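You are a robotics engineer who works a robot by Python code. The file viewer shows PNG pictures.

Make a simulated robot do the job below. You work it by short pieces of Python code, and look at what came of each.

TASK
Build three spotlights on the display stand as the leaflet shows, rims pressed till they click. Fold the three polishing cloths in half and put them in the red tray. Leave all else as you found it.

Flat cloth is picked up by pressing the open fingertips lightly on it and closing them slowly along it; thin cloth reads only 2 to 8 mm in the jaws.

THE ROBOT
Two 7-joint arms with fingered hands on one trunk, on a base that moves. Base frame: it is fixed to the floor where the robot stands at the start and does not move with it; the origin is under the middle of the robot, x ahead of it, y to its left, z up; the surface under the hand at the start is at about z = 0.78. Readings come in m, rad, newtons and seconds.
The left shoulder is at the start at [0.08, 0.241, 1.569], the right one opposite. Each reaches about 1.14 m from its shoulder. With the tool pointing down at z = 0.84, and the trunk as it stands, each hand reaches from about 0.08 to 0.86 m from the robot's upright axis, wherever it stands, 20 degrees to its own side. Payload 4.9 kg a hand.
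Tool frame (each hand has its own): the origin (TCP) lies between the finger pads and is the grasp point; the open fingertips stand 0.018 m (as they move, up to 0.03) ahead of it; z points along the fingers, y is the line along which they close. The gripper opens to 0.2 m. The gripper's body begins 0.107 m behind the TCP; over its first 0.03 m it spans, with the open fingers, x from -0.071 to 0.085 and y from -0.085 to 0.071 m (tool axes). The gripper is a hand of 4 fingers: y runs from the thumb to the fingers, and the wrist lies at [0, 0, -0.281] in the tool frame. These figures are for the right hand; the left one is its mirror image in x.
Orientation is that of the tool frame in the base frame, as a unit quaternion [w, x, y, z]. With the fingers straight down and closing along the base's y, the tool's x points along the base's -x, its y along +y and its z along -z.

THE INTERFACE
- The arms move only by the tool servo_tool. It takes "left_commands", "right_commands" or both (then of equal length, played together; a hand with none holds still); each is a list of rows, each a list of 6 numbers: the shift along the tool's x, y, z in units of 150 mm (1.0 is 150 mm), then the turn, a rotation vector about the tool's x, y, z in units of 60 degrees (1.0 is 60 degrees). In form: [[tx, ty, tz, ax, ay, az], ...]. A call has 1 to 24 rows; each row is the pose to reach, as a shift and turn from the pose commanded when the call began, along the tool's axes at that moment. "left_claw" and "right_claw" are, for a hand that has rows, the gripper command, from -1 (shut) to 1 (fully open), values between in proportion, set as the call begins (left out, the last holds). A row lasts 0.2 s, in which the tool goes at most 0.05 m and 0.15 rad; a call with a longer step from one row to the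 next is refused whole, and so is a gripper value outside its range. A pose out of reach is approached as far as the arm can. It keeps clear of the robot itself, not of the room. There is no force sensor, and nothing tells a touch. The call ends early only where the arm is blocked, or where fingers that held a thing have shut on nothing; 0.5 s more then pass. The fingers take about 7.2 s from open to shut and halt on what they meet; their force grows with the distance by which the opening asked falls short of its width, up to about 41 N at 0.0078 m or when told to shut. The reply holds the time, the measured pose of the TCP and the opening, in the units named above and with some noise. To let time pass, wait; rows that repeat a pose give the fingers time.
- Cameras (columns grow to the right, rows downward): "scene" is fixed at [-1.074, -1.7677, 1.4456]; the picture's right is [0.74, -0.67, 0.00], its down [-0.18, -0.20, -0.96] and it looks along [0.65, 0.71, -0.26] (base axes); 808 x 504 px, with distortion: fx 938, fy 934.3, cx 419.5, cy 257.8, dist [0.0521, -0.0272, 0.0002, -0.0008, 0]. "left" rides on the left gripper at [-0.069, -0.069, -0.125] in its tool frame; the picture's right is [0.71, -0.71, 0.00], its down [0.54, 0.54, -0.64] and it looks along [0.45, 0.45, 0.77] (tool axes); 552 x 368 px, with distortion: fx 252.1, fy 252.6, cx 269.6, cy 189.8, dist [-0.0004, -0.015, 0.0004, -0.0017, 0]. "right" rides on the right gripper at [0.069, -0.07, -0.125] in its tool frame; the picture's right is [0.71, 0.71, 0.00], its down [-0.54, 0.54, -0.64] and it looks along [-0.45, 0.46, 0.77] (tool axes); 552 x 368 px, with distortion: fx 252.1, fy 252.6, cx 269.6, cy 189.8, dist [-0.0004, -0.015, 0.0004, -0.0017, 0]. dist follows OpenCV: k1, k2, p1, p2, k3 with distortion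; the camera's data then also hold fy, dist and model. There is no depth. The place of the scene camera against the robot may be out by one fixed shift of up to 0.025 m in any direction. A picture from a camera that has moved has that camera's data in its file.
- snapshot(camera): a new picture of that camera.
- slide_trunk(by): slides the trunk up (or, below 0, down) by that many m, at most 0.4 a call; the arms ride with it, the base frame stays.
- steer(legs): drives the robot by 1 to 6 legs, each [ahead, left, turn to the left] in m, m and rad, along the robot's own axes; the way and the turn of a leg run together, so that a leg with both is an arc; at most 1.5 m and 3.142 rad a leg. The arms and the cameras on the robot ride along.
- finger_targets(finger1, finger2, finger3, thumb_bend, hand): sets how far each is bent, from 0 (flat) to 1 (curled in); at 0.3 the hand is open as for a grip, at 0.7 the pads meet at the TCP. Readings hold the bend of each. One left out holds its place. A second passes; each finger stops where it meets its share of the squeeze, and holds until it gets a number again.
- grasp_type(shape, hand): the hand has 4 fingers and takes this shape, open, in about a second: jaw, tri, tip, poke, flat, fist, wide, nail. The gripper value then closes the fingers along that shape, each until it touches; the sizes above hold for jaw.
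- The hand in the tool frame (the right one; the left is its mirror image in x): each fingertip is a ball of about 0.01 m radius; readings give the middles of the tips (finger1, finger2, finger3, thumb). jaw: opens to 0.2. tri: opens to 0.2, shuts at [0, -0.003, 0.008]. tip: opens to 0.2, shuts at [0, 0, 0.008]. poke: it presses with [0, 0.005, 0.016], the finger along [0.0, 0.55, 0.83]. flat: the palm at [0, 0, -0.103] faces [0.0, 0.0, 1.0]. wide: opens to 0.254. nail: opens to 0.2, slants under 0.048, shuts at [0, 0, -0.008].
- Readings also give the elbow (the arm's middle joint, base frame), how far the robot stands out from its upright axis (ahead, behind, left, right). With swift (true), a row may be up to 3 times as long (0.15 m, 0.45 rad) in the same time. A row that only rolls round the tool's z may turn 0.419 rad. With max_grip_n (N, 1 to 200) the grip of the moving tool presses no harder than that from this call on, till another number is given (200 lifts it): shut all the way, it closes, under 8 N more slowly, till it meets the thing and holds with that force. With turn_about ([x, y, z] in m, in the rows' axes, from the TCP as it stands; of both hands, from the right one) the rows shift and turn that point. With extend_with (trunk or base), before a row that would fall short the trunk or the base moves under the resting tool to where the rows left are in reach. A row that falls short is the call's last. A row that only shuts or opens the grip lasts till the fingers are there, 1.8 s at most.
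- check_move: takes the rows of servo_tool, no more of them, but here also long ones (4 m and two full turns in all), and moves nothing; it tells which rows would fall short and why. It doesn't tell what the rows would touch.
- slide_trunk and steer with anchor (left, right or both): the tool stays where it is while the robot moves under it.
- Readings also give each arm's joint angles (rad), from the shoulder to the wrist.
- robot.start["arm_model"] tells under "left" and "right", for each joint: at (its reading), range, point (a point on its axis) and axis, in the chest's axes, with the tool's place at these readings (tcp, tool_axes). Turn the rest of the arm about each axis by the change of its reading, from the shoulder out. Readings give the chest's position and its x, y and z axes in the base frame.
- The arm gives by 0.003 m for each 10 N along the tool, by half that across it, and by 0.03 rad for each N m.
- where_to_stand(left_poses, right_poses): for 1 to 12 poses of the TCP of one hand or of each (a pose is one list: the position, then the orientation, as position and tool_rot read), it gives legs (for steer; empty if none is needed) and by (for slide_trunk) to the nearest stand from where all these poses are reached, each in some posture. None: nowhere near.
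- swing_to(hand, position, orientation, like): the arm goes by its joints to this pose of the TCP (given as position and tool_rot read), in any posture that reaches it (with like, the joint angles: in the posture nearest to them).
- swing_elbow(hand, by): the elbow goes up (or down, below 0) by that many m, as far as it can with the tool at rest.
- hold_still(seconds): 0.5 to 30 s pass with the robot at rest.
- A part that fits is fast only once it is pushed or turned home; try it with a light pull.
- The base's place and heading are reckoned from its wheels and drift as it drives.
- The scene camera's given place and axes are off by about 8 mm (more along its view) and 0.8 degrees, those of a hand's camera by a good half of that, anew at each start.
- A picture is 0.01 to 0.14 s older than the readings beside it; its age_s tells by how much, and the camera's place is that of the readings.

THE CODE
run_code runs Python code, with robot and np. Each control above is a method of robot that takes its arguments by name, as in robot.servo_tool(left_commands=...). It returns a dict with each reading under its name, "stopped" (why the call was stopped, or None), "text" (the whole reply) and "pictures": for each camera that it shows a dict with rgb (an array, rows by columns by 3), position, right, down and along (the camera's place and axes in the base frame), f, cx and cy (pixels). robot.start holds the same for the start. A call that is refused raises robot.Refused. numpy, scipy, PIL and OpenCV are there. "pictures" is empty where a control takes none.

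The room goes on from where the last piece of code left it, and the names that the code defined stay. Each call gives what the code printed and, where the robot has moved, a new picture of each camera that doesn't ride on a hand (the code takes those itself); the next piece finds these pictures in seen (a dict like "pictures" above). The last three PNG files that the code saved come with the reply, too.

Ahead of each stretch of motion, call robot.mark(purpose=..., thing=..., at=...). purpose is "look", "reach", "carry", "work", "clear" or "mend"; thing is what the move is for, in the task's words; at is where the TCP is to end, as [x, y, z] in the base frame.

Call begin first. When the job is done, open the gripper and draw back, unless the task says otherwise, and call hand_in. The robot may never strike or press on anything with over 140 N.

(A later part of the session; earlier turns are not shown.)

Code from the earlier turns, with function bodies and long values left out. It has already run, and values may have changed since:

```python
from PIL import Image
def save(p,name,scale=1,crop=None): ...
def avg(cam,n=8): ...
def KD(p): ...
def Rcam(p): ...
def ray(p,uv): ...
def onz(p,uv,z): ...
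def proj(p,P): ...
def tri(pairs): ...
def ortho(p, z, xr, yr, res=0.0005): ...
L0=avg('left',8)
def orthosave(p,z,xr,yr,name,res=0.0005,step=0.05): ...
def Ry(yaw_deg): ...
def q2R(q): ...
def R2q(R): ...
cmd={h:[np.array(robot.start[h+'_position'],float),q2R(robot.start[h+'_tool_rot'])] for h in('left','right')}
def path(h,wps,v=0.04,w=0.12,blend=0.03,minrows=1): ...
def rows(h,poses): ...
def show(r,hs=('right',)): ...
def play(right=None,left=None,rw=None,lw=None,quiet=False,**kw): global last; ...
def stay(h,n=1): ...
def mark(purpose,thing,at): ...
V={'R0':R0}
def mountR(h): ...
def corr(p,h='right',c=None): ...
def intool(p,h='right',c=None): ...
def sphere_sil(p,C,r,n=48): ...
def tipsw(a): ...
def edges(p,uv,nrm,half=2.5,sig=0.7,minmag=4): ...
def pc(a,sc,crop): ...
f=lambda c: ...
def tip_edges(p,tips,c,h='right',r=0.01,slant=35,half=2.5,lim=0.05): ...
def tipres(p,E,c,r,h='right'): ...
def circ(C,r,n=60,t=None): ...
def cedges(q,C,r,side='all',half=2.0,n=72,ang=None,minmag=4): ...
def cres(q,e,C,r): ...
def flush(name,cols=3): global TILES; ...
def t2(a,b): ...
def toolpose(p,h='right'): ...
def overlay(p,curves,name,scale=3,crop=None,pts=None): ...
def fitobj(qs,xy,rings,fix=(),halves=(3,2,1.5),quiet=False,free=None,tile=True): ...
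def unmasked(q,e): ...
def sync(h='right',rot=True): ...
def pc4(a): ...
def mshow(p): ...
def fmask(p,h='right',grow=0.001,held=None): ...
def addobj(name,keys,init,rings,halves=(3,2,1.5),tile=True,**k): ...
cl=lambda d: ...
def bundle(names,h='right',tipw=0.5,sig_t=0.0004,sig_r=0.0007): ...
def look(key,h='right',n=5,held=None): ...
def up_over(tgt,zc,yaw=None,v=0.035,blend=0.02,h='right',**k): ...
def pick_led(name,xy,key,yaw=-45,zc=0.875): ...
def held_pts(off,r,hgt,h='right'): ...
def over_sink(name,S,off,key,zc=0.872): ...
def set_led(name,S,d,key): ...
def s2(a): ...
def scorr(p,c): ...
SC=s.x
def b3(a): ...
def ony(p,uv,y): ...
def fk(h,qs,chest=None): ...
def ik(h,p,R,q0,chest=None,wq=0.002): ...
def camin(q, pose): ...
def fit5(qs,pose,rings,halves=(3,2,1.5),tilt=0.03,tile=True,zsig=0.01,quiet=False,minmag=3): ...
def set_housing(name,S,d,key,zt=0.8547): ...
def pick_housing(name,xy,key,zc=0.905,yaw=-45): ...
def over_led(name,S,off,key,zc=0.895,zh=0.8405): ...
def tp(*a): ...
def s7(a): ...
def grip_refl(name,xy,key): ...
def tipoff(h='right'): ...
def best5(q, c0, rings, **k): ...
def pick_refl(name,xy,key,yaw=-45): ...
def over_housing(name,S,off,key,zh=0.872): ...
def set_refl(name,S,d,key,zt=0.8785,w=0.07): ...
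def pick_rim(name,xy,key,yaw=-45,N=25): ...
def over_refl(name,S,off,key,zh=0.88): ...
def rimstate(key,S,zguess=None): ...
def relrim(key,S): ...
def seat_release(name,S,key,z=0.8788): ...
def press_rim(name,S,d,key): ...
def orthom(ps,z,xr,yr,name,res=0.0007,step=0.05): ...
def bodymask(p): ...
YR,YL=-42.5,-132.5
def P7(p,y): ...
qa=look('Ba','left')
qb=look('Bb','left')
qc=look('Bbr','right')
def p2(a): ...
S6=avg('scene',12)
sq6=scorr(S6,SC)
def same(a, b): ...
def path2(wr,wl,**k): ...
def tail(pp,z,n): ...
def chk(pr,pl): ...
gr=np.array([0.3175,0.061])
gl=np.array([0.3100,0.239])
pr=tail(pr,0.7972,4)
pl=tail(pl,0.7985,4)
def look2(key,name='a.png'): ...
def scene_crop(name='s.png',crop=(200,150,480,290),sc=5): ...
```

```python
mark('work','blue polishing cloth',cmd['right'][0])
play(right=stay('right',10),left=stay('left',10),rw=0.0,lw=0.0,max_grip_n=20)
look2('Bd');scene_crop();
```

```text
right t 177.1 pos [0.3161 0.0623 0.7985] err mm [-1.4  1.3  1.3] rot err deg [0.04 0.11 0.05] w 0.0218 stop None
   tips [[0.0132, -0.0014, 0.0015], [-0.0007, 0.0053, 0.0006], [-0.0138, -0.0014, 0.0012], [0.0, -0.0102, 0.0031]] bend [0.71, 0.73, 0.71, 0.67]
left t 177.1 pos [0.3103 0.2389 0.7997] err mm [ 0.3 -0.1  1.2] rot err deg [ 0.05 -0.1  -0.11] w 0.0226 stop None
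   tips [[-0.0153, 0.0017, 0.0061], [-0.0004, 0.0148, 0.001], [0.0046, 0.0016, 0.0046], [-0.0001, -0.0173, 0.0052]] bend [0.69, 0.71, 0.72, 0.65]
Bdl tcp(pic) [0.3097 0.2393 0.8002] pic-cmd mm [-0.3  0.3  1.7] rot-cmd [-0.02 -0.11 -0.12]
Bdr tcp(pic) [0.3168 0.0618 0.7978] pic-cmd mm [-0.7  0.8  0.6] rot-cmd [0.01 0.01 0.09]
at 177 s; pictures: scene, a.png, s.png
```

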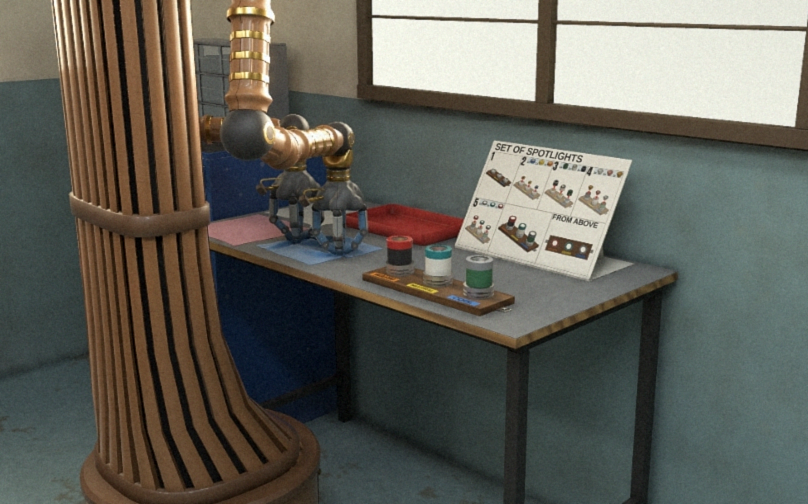

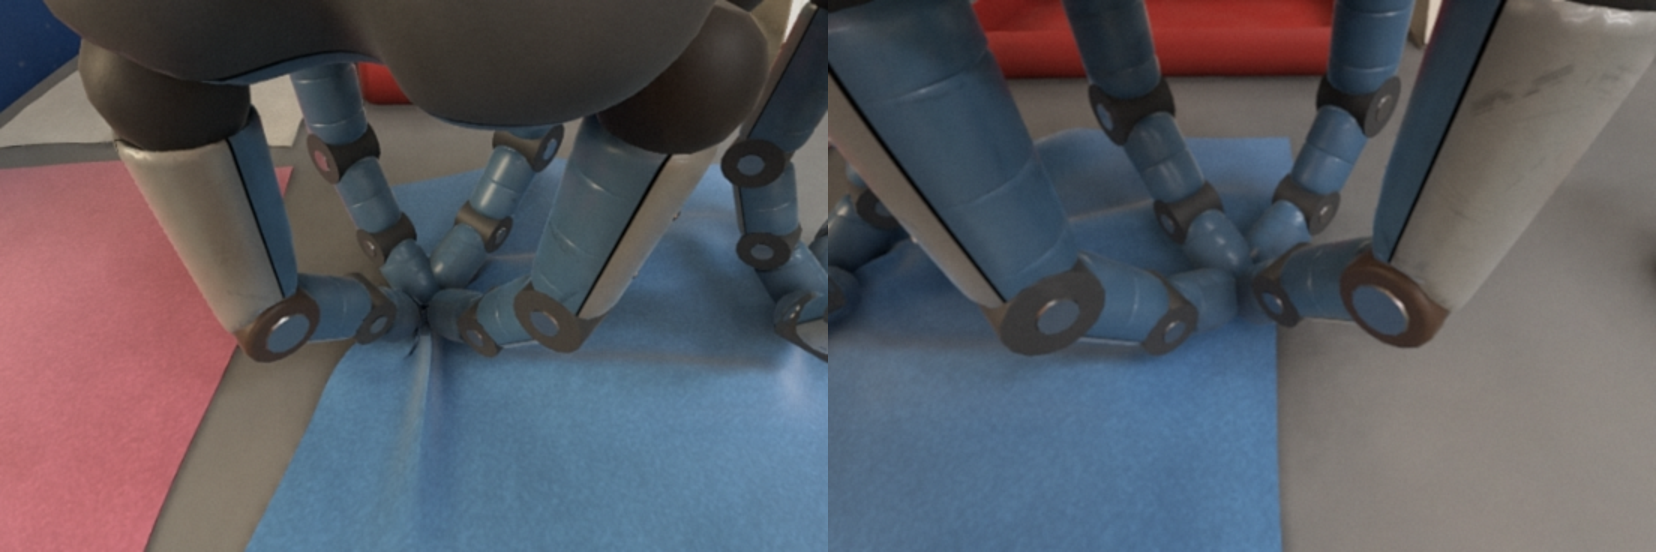

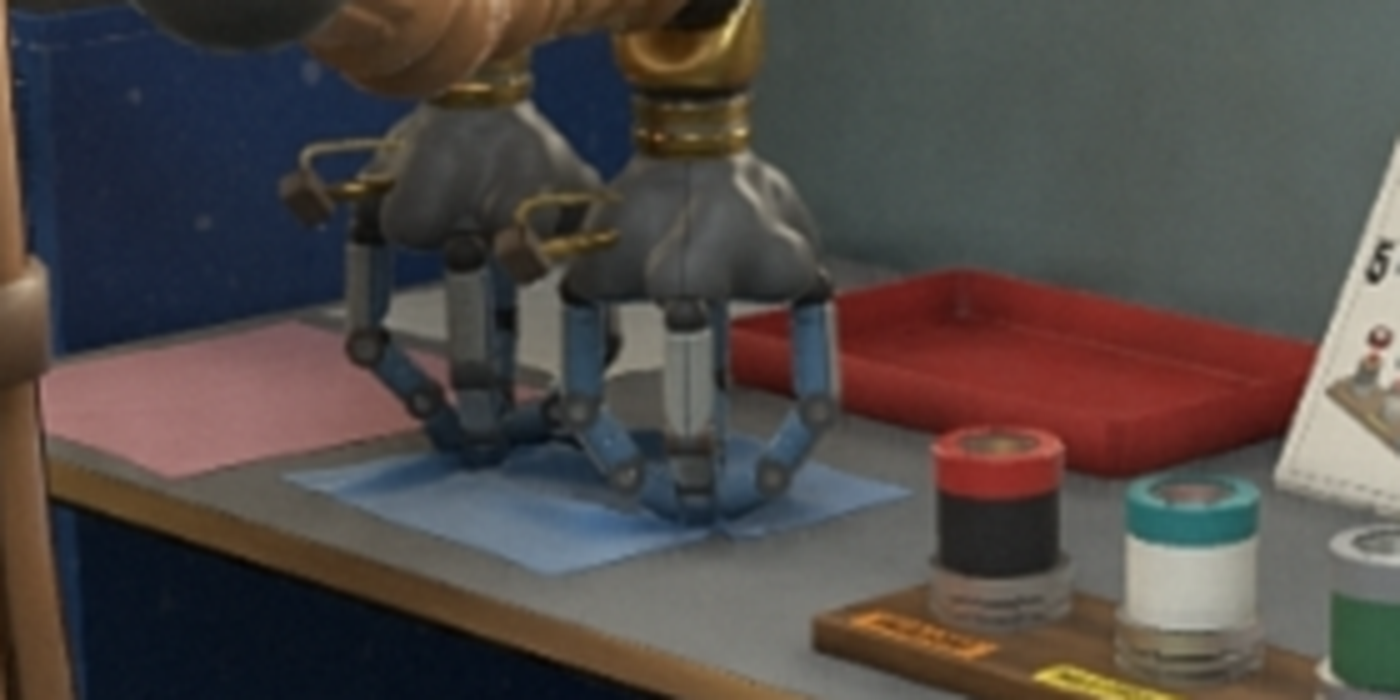

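```python
save(V['Bdr'],'b.png',6,(180,90,380,250))
mark('work','blue polishing cloth',cmd['right'][0]+[0,0,0.15])
pr,pl=path2([(cmd['right'][0]+[0,0,0.04],None)],[(cmd['left'][0]+[0,0,0.039],None)],v=0.01)
play(right=pr,left=pl)
look2('Be');scene_crop();
```

```text
STOPPED clock: 178.5
left_position: [0.3097, 0.239, 0.8359]
left_tool_rot: [0.0, 0.916, 0.402, 0.002]
left_width: 0.0206
left_shape: jaw
left_bend: [0.69, 0.71, 0.72, 0.66]
left_fingertips: [[-0.0153, 0.0017, 0.0061], [-0.0009, 0.0142, 0.0008], [0.0046, 0.0016, 0.0046], [0.0001, -0.0165, 0.0048]]
left_joint angles: [-0.635, -0.276, -0.096, 1.922, -0.03, -1.644, -0.021]
left_elbow: [-0.003, 0.514, 1.127]
right_position: [0.316, 0.0632, 0.8363]
right_tool_rot: [0.0, 0.362, 0.932, 0.001]
right_width: 0.0028
right_shape: jaw
right_bend: [0.67, 0.7, 0.66, 0.7]
right_fingertips: [[0.0154, 0.0004, 0.0094], [-0.0004, 0.0088, 0.0095], [-0.0181, 0.0003, 0.008], [0.0005, -0.0094, 0.0079]]
right_joint angles: [-0.689, -0.464, 0.234, 2.046, 0.105, -1.588, -0.346]
right_elbow: [-0.053, -0.126, 1.151]
left joints allow a turn about the tool's z of: [3.142, -3.142]
right joints allow a turn about the tool's z of: [2.967, -3.316]
trunk travel left (down, up): [-0.586, 0.254]
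robot x, y, heading: [-0.011, 0.227, 0.002]
stands out: [0.4, 0.3, 0.36, 0.43]
chest position: [-0.0116, 0.2267, 1.5683]
chest axes: [[1.0, 0.003, -0.0011], [-0.003, 1.0, 0.0005], [0.0011, -0.0005, 1.0]]
stopped in row 6 (right hand): the held thing left the tool; the commanded pose is now the measured one
right t 178.5 pos [0.316  0.0632 0.8363] err mm [-1.5  2.2 -0.9] rot err deg [ 0.11 -0.04  0.05] w 0.0028 stop stopped in row 6 (right hand): the held thing left the tool; the commanded pose is now the measured one
   tips [[0.0154, 0.0004, 0.0094], [-0.0004, 0.0088, 0.0095], [-0.0181, 0.0003, 0.008], [0.0005, -0.0094, 0.0079]] bend [0.67, 0.7, 0.66, 0.7]
left t 178.5 pos [0.3097 0.239  0.8359] err mm [-0.3  0.  -1.6] rot err deg [ 0.09 -0.21 -0.11] w 0.0206 stop stopped in row 6 (right hand): the held thing left the tool; the commanded pose is now the measured one
   tips [[-0.0153, 0.0017, 0.0061], [-0.0009, 0.0142, 0.0008], [0.0046, 0.0016, 0.0046], [0.0001, -0.0165, 0.0048]] bend [0.69, 0.71, 0.72, 0.66]
Bel tcp(pic) [0.3094 0.2394 0.8363] pic-cmd mm [-0.6  0.4 -1.2] rot-cmd [-0.02 -0.16 -0.11]
Ber tcp(pic) [0.3167 0.0626 0.8355] pic-cmd mm [-0.8  1.6 -1.7] rot-cmd [ 0.06 -0.02  0.07]
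at 178 s; pictures: scene, b.png, a.png, s.png
```

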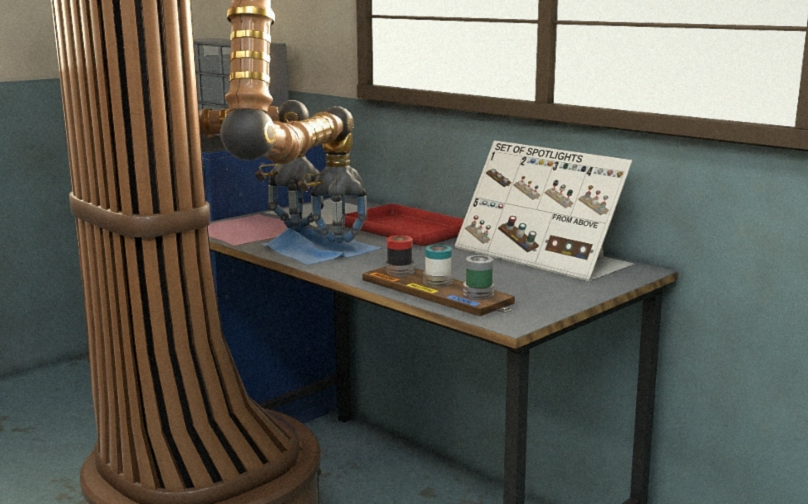

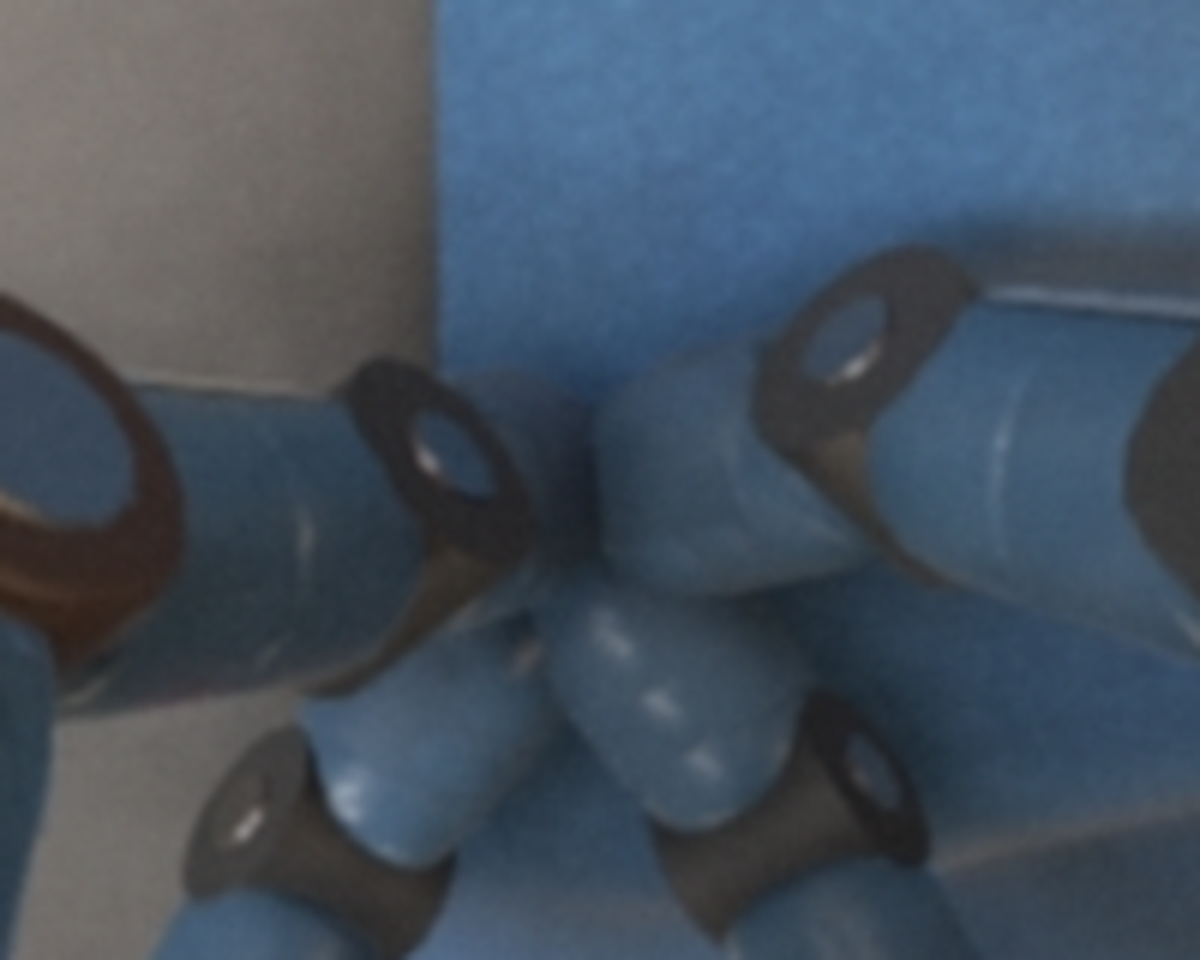

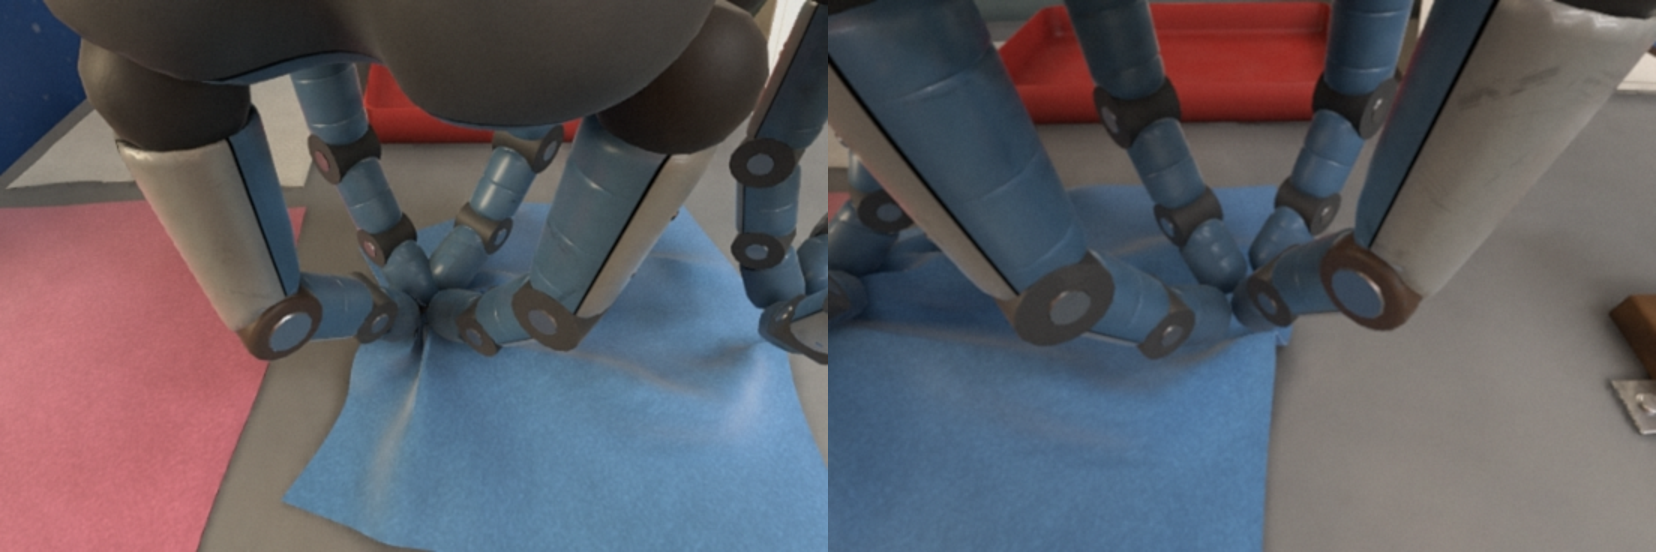

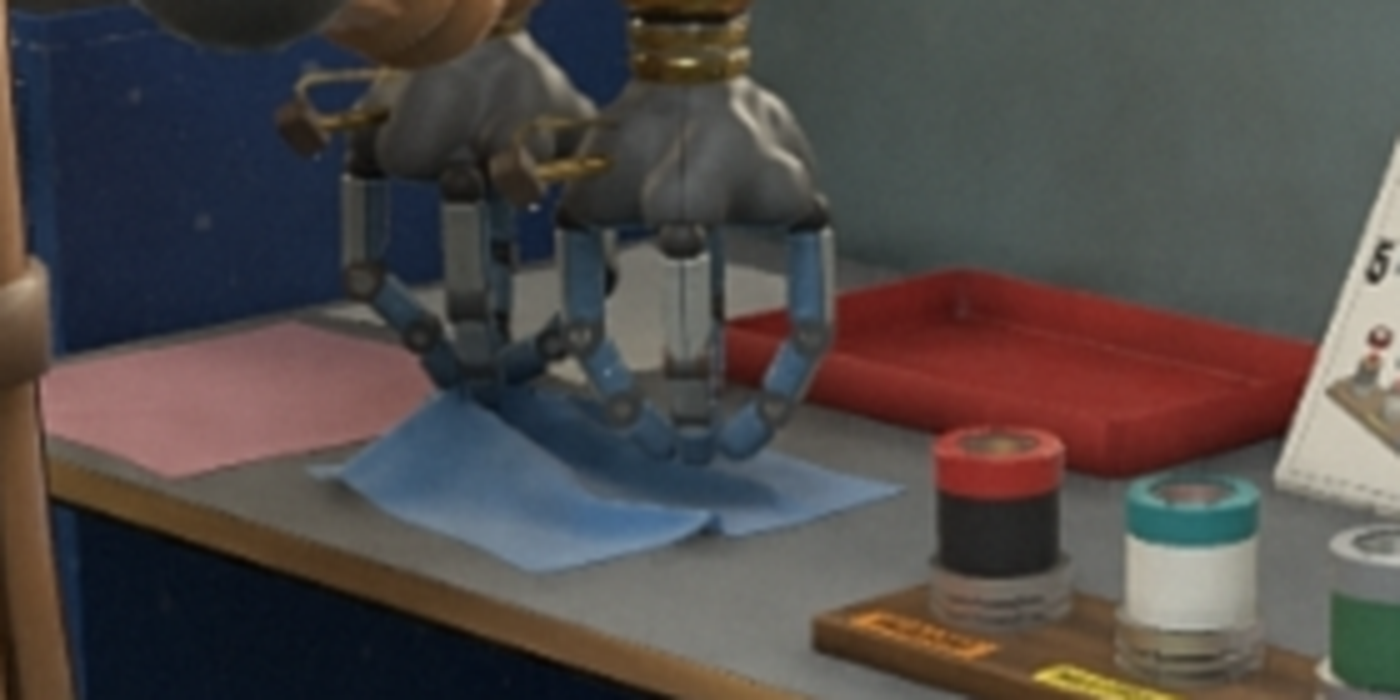

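```python
cmd['right'][0]=toolpose(V['Ber'])[0];cmd['right'][1]=toolpose(V['Ber'])[1];cmd['left'][0],cmd['left'][1]=toolpose(V['Bel'],'left')
mark('mend','blue polishing cloth',[0.317,0.062,0.84])
pr,pl=path2([([0.317,0.060,0.845],Ry(-87.5))],[([0.310,0.241,0.806],Ry(YL))],v=0.01,w=0.09)
chk(pr,pl)
play(right=pr,left=pl,rw=0.07)
a,b=look2('Bf');sq_=scene_crop()
orthom([bodymask(V['Bfr']),bodymask(V['Bfl']),sq_],0.783,(0.15,0.5),(-0.05,0.35),'b.png',0.0004)
```

```text
every row is in reach
left fingertips at the last pose, as now bent (base frame): [[0.302, 0.229, 0.8], [0.32, 0.231, 0.805], [0.314, 0.243, 0.801], [0.299, 0.252, 0.801]]
right fingertips at the last pose, as now bent (base frame): [[0.315, 0.077, 0.837], [0.325, 0.061, 0.837], [0.317, 0.043, 0.838], [0.307, 0.06, 0.838]]
right t 180.9 pos [0.3158 0.0608 0.8458] err mm [-1.2  0.8  0.8] rot err deg [ 0.24  0.09 -0.07] w 0.0696 stop None
   tips [[0.0451, 0.0006, 0.0075], [0.0001, 0.0449, 0.008], [-0.0456, 0.0006, 0.0076], [0.0005, -0.0444, 0.0075]] bend [0.56, 0.56, 0.56, 0.56]
left t 180.9 pos [0.3107 0.2407 0.8059] err mm [ 0.7 -0.3 -0.1] rot err deg [ 0.05 -0.1  -0.11] w 0.0206 stop None
   tips [[-0.0153, 0.0017, 0.0061], [-0.0009, 0.0142, 0.0008], [0.0046, 0.0016, 0.0046], [0.0001, -0.0165, 0.0048]] bend [0.69, 0.71, 0.72, 0.66]
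Bfl tcp(pic) [0.3101 0.241  0.8063] pic-cmd mm [0.1 0.  0.3] rot-cmd [ 0.02 -0.12 -0.1 ]
Bfr tcp(pic) [0.317  0.0599 0.8451] pic-cmd mm [ 0.  -0.1  0.1] rot-cmd [ 0.13  0.1  -0.  ]
at 181 s; pictures: scene, a.png, s.png, b.png
```

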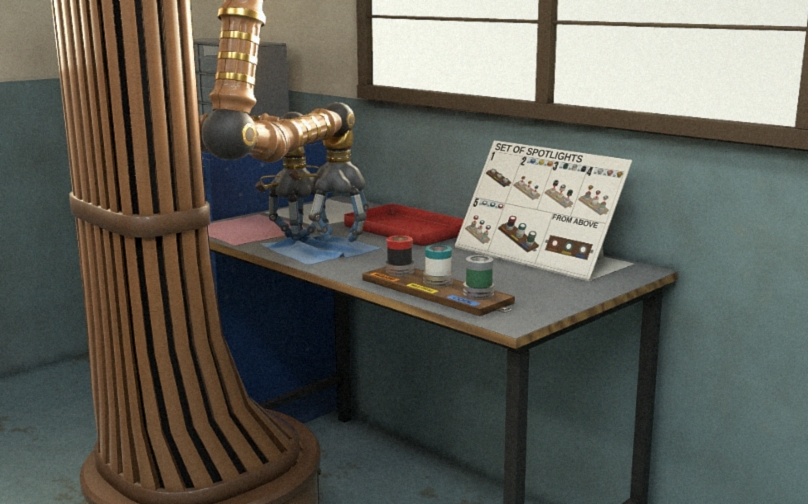

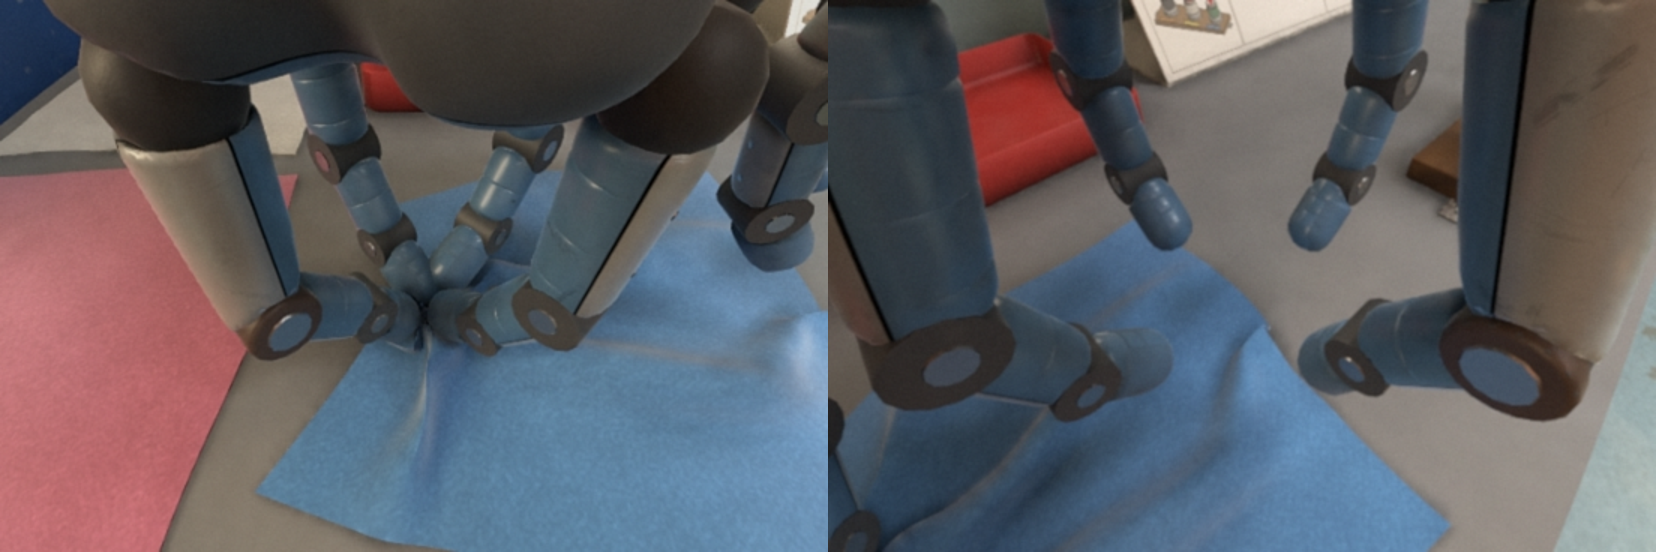

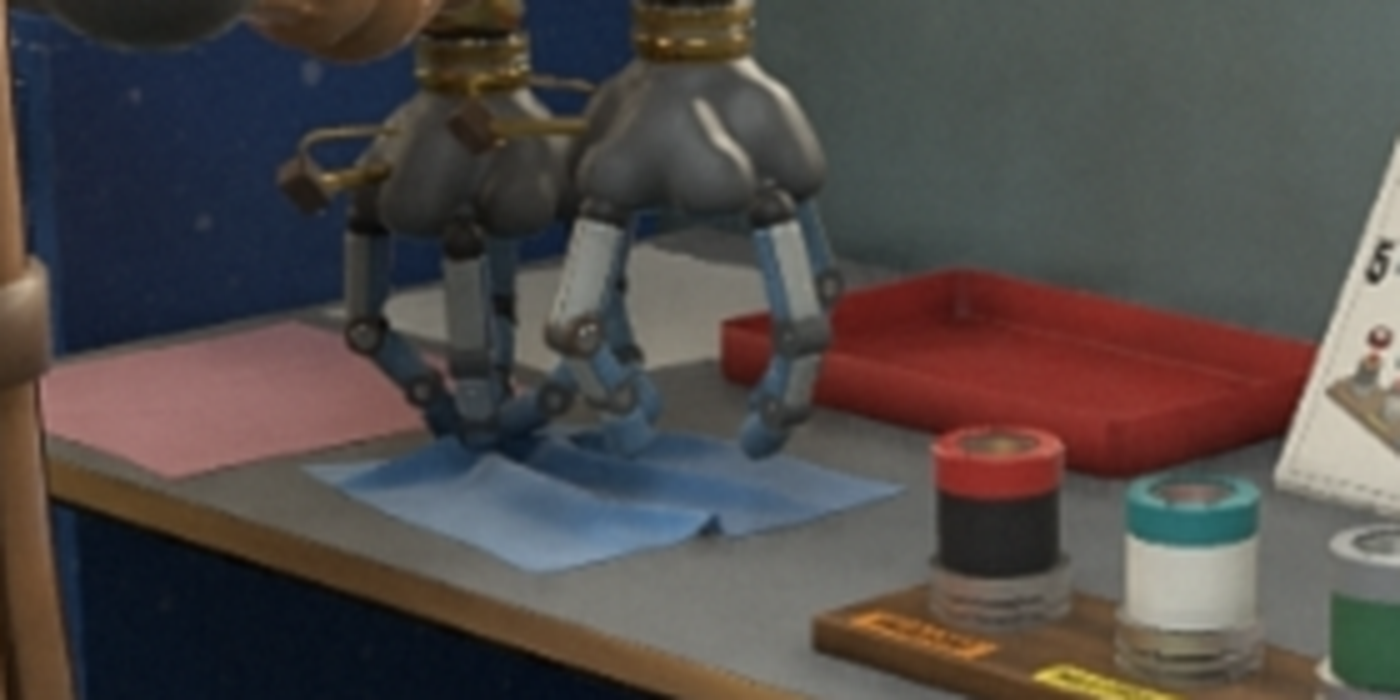

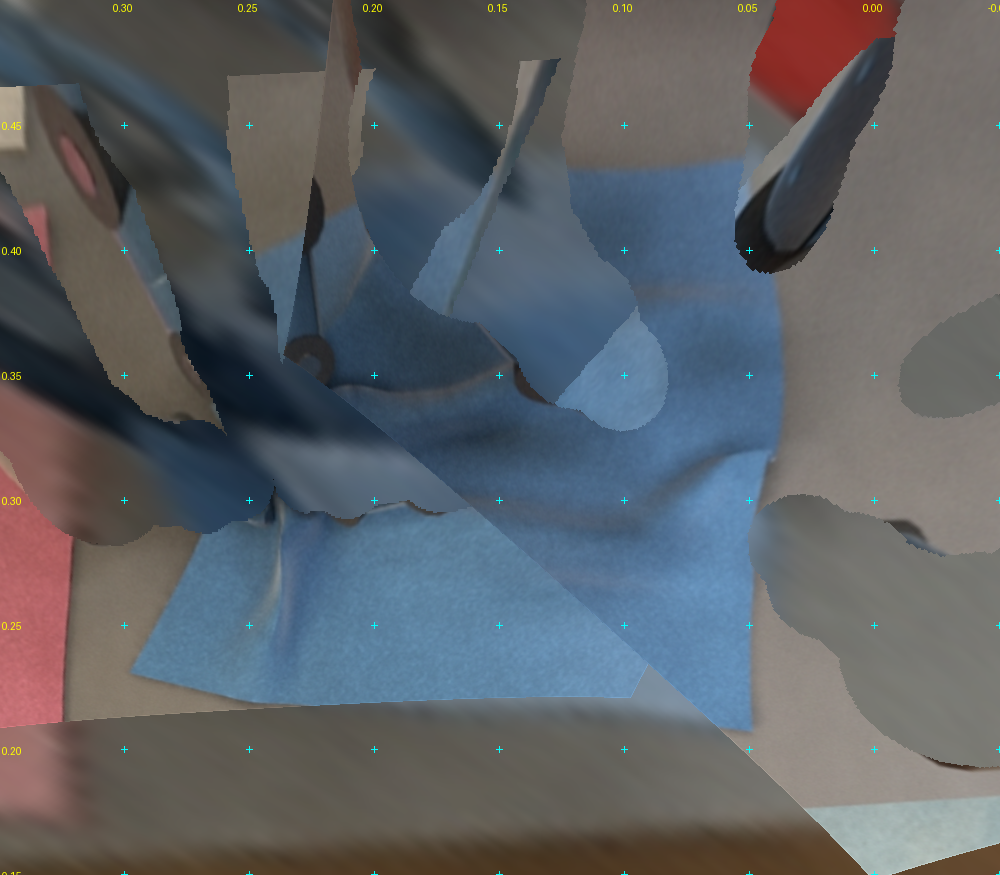

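```python
gr=np.array([0.320,0.072])
mark('mend','blue polishing cloth',[*gr,0.797])
pr=tail(path('right',[([*gr,0.825],Ry(-87.5)),([*gr,0.811],None)],v=0.012,blend=0.005),0.7968,4)
print(robot.check_move(right_commands=rows('right',pr))['text'])
play(right=pr)
look2('Bg','b.png')
play(right=stay('right',10),rw=0.0,max_grip_n=20)
look2('Bh');scene_crop();
```

```text
every row is in reach
right fingertips at the last pose, as now bent (base frame): [[0.317, 0.118, 0.79], [0.364, 0.075, 0.79], [0.321, 0.028, 0.79], [0.275, 0.071, 0.79]]
right t 183.0 pos [0.3192 0.0727 0.7998] err mm [-0.8  0.7  3. ] rot err deg [0.16 0.17 0.25] w 0.0702 stop None
   tips [[0.0451, 0.0006, 0.0075], [0.0001, 0.0449, 0.008], [-0.0456, 0.0006, 0.0076], [0.0005, -0.0444, 0.0075]] bend [0.56, 0.56, 0.56, 0.56]
Bgl tcp(pic) [0.3099 0.241  0.8063] pic-cmd mm [-0.1  0.   0.3] rot-cmd [ 0.01 -0.14 -0.1 ]
Bgr tcp(pic) [0.3205 0.0719 0.7993] pic-cmd mm [ 0.5 -0.1  2.5] rot-cmd [0.1  0.16 0.17]
right t 188.3 pos [0.3184 0.0736 0.7994] err mm [-1.6  1.6  2.6] rot err deg [0.24 0.09 0.09] w 0.0317 stop None
   tips [[0.0189, -0.0012, 0.0073], [0.0003, 0.0132, -0.0006], [0.007, -0.002, 0.0046], [-0.0004, -0.0212, 0.0011]] bend [0.67, 0.72, 0.73, 0.62]
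Bhl tcp(pic) [0.31   0.2408 0.8064] pic-cmd mm [ 0.  -0.2  0.4] rot-cmd [-0.05 -0.15 -0.08]
Bhr tcp(pic) [0.3196 0.0728 0.7987] pic-cmd mm [-0.4  0.8  1.9] rot-cmd [0.28 0.09 0.11]
at 189 s; pictures: scene, b.png, a.png, s.png
```

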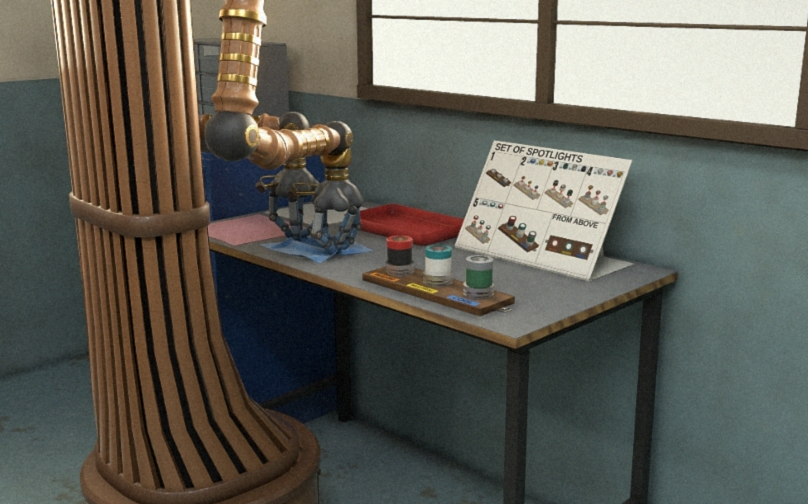

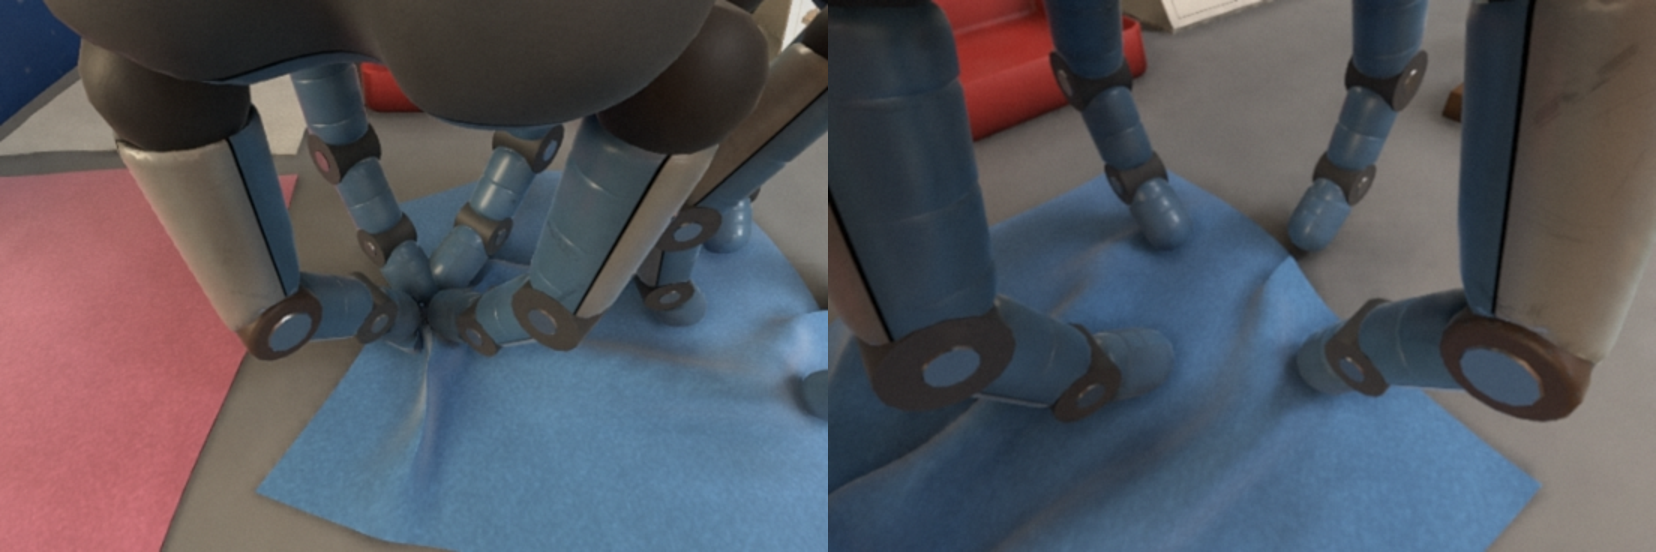

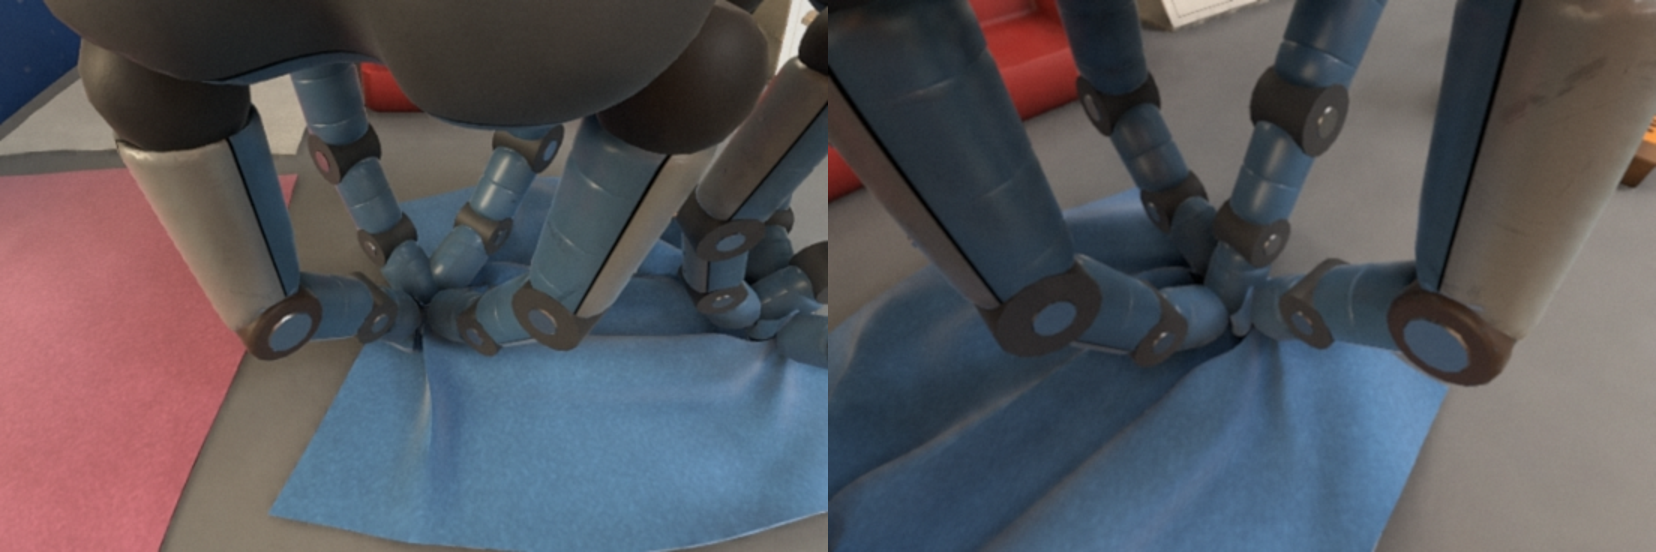

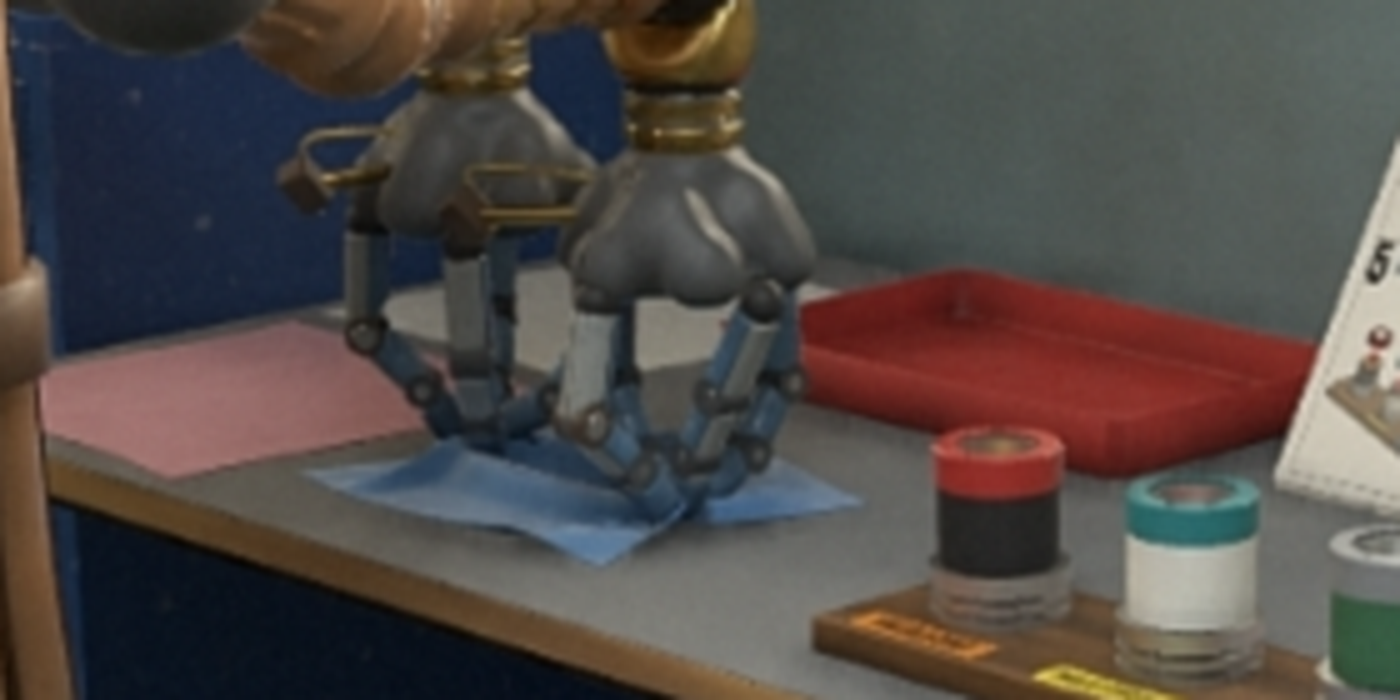

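```python
mark('work','blue polishing cloth',[0.325,0.07,0.935])
cr,cl_=cmd['right'][0],cmd['left'][0]
pr,pl=path2([([cr[0],cr[1],0.83],None),([0.325,cr[1],0.935],None)],[([cl_[0],cl_[1],0.832],None),([0.317,cl_[1],0.935],None)],v=0.014,blend=0.01)
play(right=pr,left=pl)
look2('Bi');scene_crop(crop=(200,130,480,290));
```

```text
right t 191.3 pos [0.3244 0.0725 0.936 ] err mm [-0.6  0.5  1. ] rot err deg [0.16 0.   0.09] w 0.0311 stop None
   tips [[0.0189, -0.0002, 0.0073], [-0.0009, 0.0122, -0.001], [0.007, -0.002, 0.0046], [-0.0006, -0.0199, 0.0014]] bend [0.67, 0.72, 0.73, 0.62]
left t 191.3 pos [0.3174 0.2406 0.9345] err mm [ 0.4 -0.4 -0.5] rot err deg [ 0.05 -0.1  -0.11] w 0.0206 stop None
   tips [[-0.0153, 0.0017, 0.0061], [-0.0017, 0.0137, 0.0016], [0.0046, 0.0016, 0.0046], [0.0001, -0.0165, 0.0048]] bend [0.69, 0.71, 0.72, 0.66]
Bil tcp(pic) [0.3168 0.2411 0.9348] pic-cmd mm [-0.2  0.1 -0.2] rot-cmd [-0.01 -0.12 -0.1 ]
Bir tcp(pic) [0.3253 0.0715 0.9353] pic-cmd mm [ 0.3 -0.5  0.3] rot-cmd [0.06 0.02 0.05]
at 192 s; pictures: scene, a.png, s.png
```

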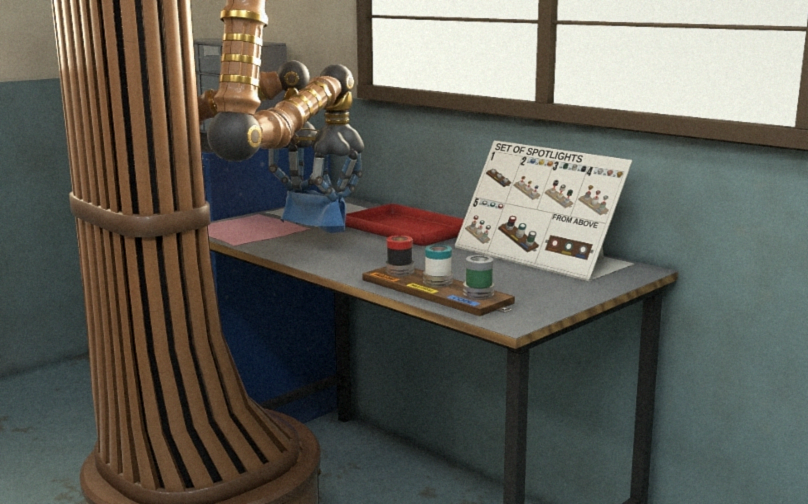

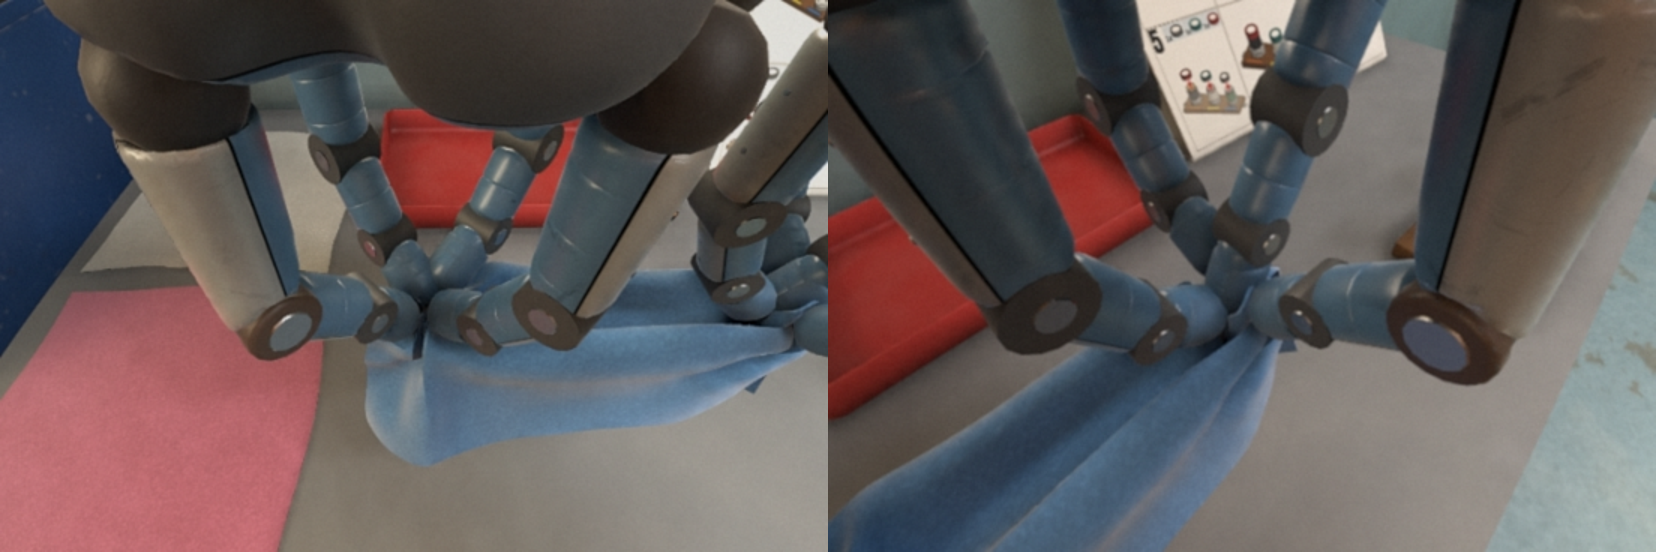

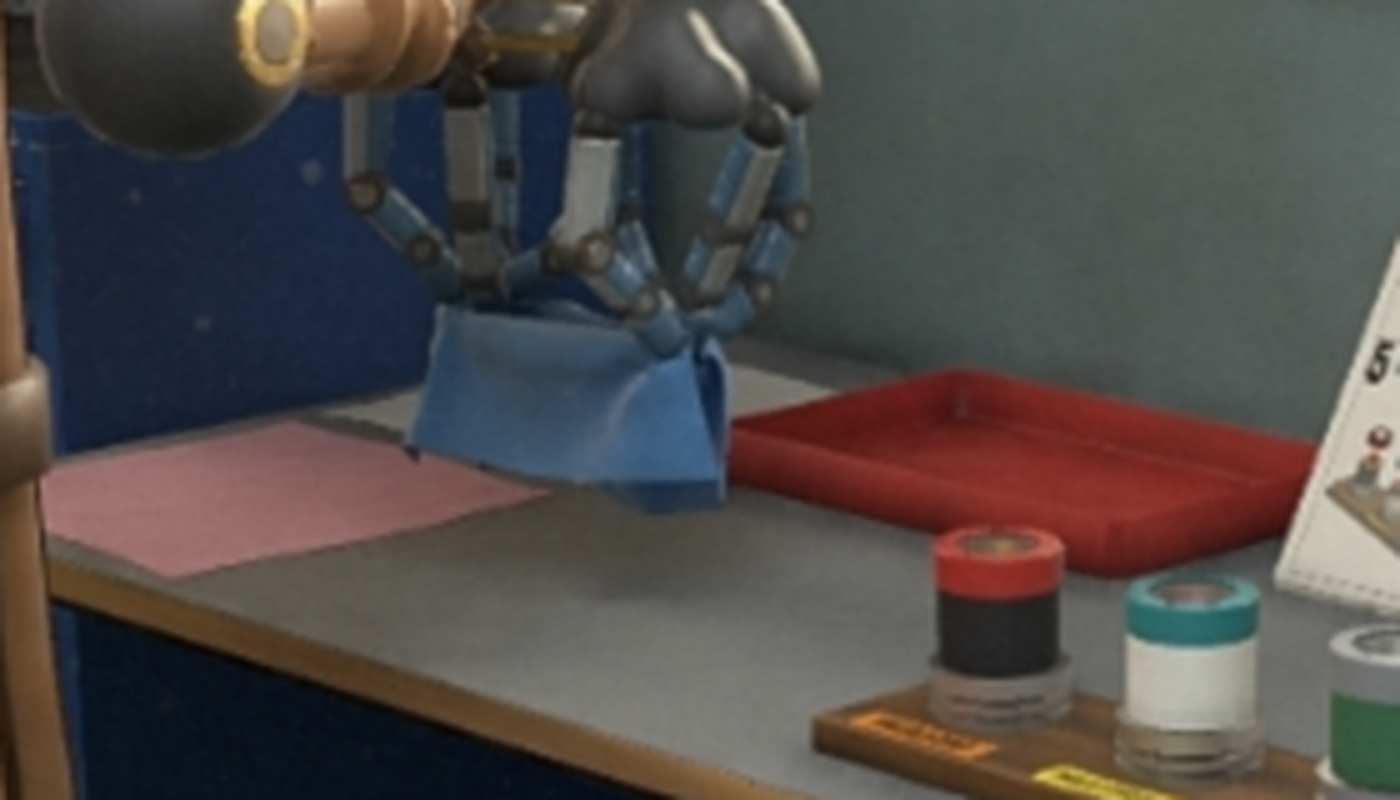

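```python
def laypath(yr,yl,xf=0.648,zf=0.806,L=0.092,zfl=0.783,dx=-0.009,pre=(),Rr=None,Rl=None,v=0.03):
    x0=xf-L-0.003
    W=[(x0-0.03,0.938),(x0,zfl+L+0.012),(x0+0.008,zfl+L-0.004),(xf-0.012,zf+0.012),(xf,zf)]
    wr=[(p[0],Rr) for p in pre]+[([x,yr,z],Rr) for x,z in W[:2]];wl=[(p[1],Rl) for p in pre]+[([x+dx,yl,z+0.001],Rl) for x,z in W[:2]]
    pr,pl=path2(wr,wl,v=v,blend=0.02)
    sv={h:[cmd[h][0].copy(),cmd[h][1].copy()] for h in cmd}
    cmd['right']=list(pr[-1]);cmd['left']=list(pl[-1])
    a,b=path2([([x,yr,z],None) for x,z in W[2:]],[([x+dx,yl,z+0.001],None) for x,z in W[2:]],v=0.012,blend=0.006)
    cmd.update(sv);return pr,pl,a,b
pr,pl,a,b=laypath(0.064,0.233)
chk(pr+a,pl+b)
mark('carry','blue polishing cloth',a[-1][0])
play(right=pr,left=pl,quiet=True)
look2('Bj','b.png');scene_crop('c.png',crop=(270,130,480,260),sc=6);
```

```text
every row is in reach
left fingertips at the last pose, as now bent (base frame): [[0.631, 0.221, 0.801], [0.648, 0.222, 0.806], [0.643, 0.235, 0.802], [0.628, 0.244, 0.802]]
right fingertips at the last pose, as now bent (base frame): [[0.646, 0.084, 0.8], [0.66, 0.064, 0.808], [0.645, 0.071, 0.802], [0.627, 0.064, 0.806]]
Bjl tcp(pic) [0.5439 0.2331 0.888 ] pic-cmd mm [-0.1  0.1  0. ] rot-cmd [-0.01 -0.14 -0.11]
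Bjr tcp(pic) [0.5531 0.064  0.8871] pic-cmd mm [ 0.1 -0.   0.1] rot-cmd [ 0.05 -0.02  0.04]
at 195 s; pictures: scene, b.png, c.png
```

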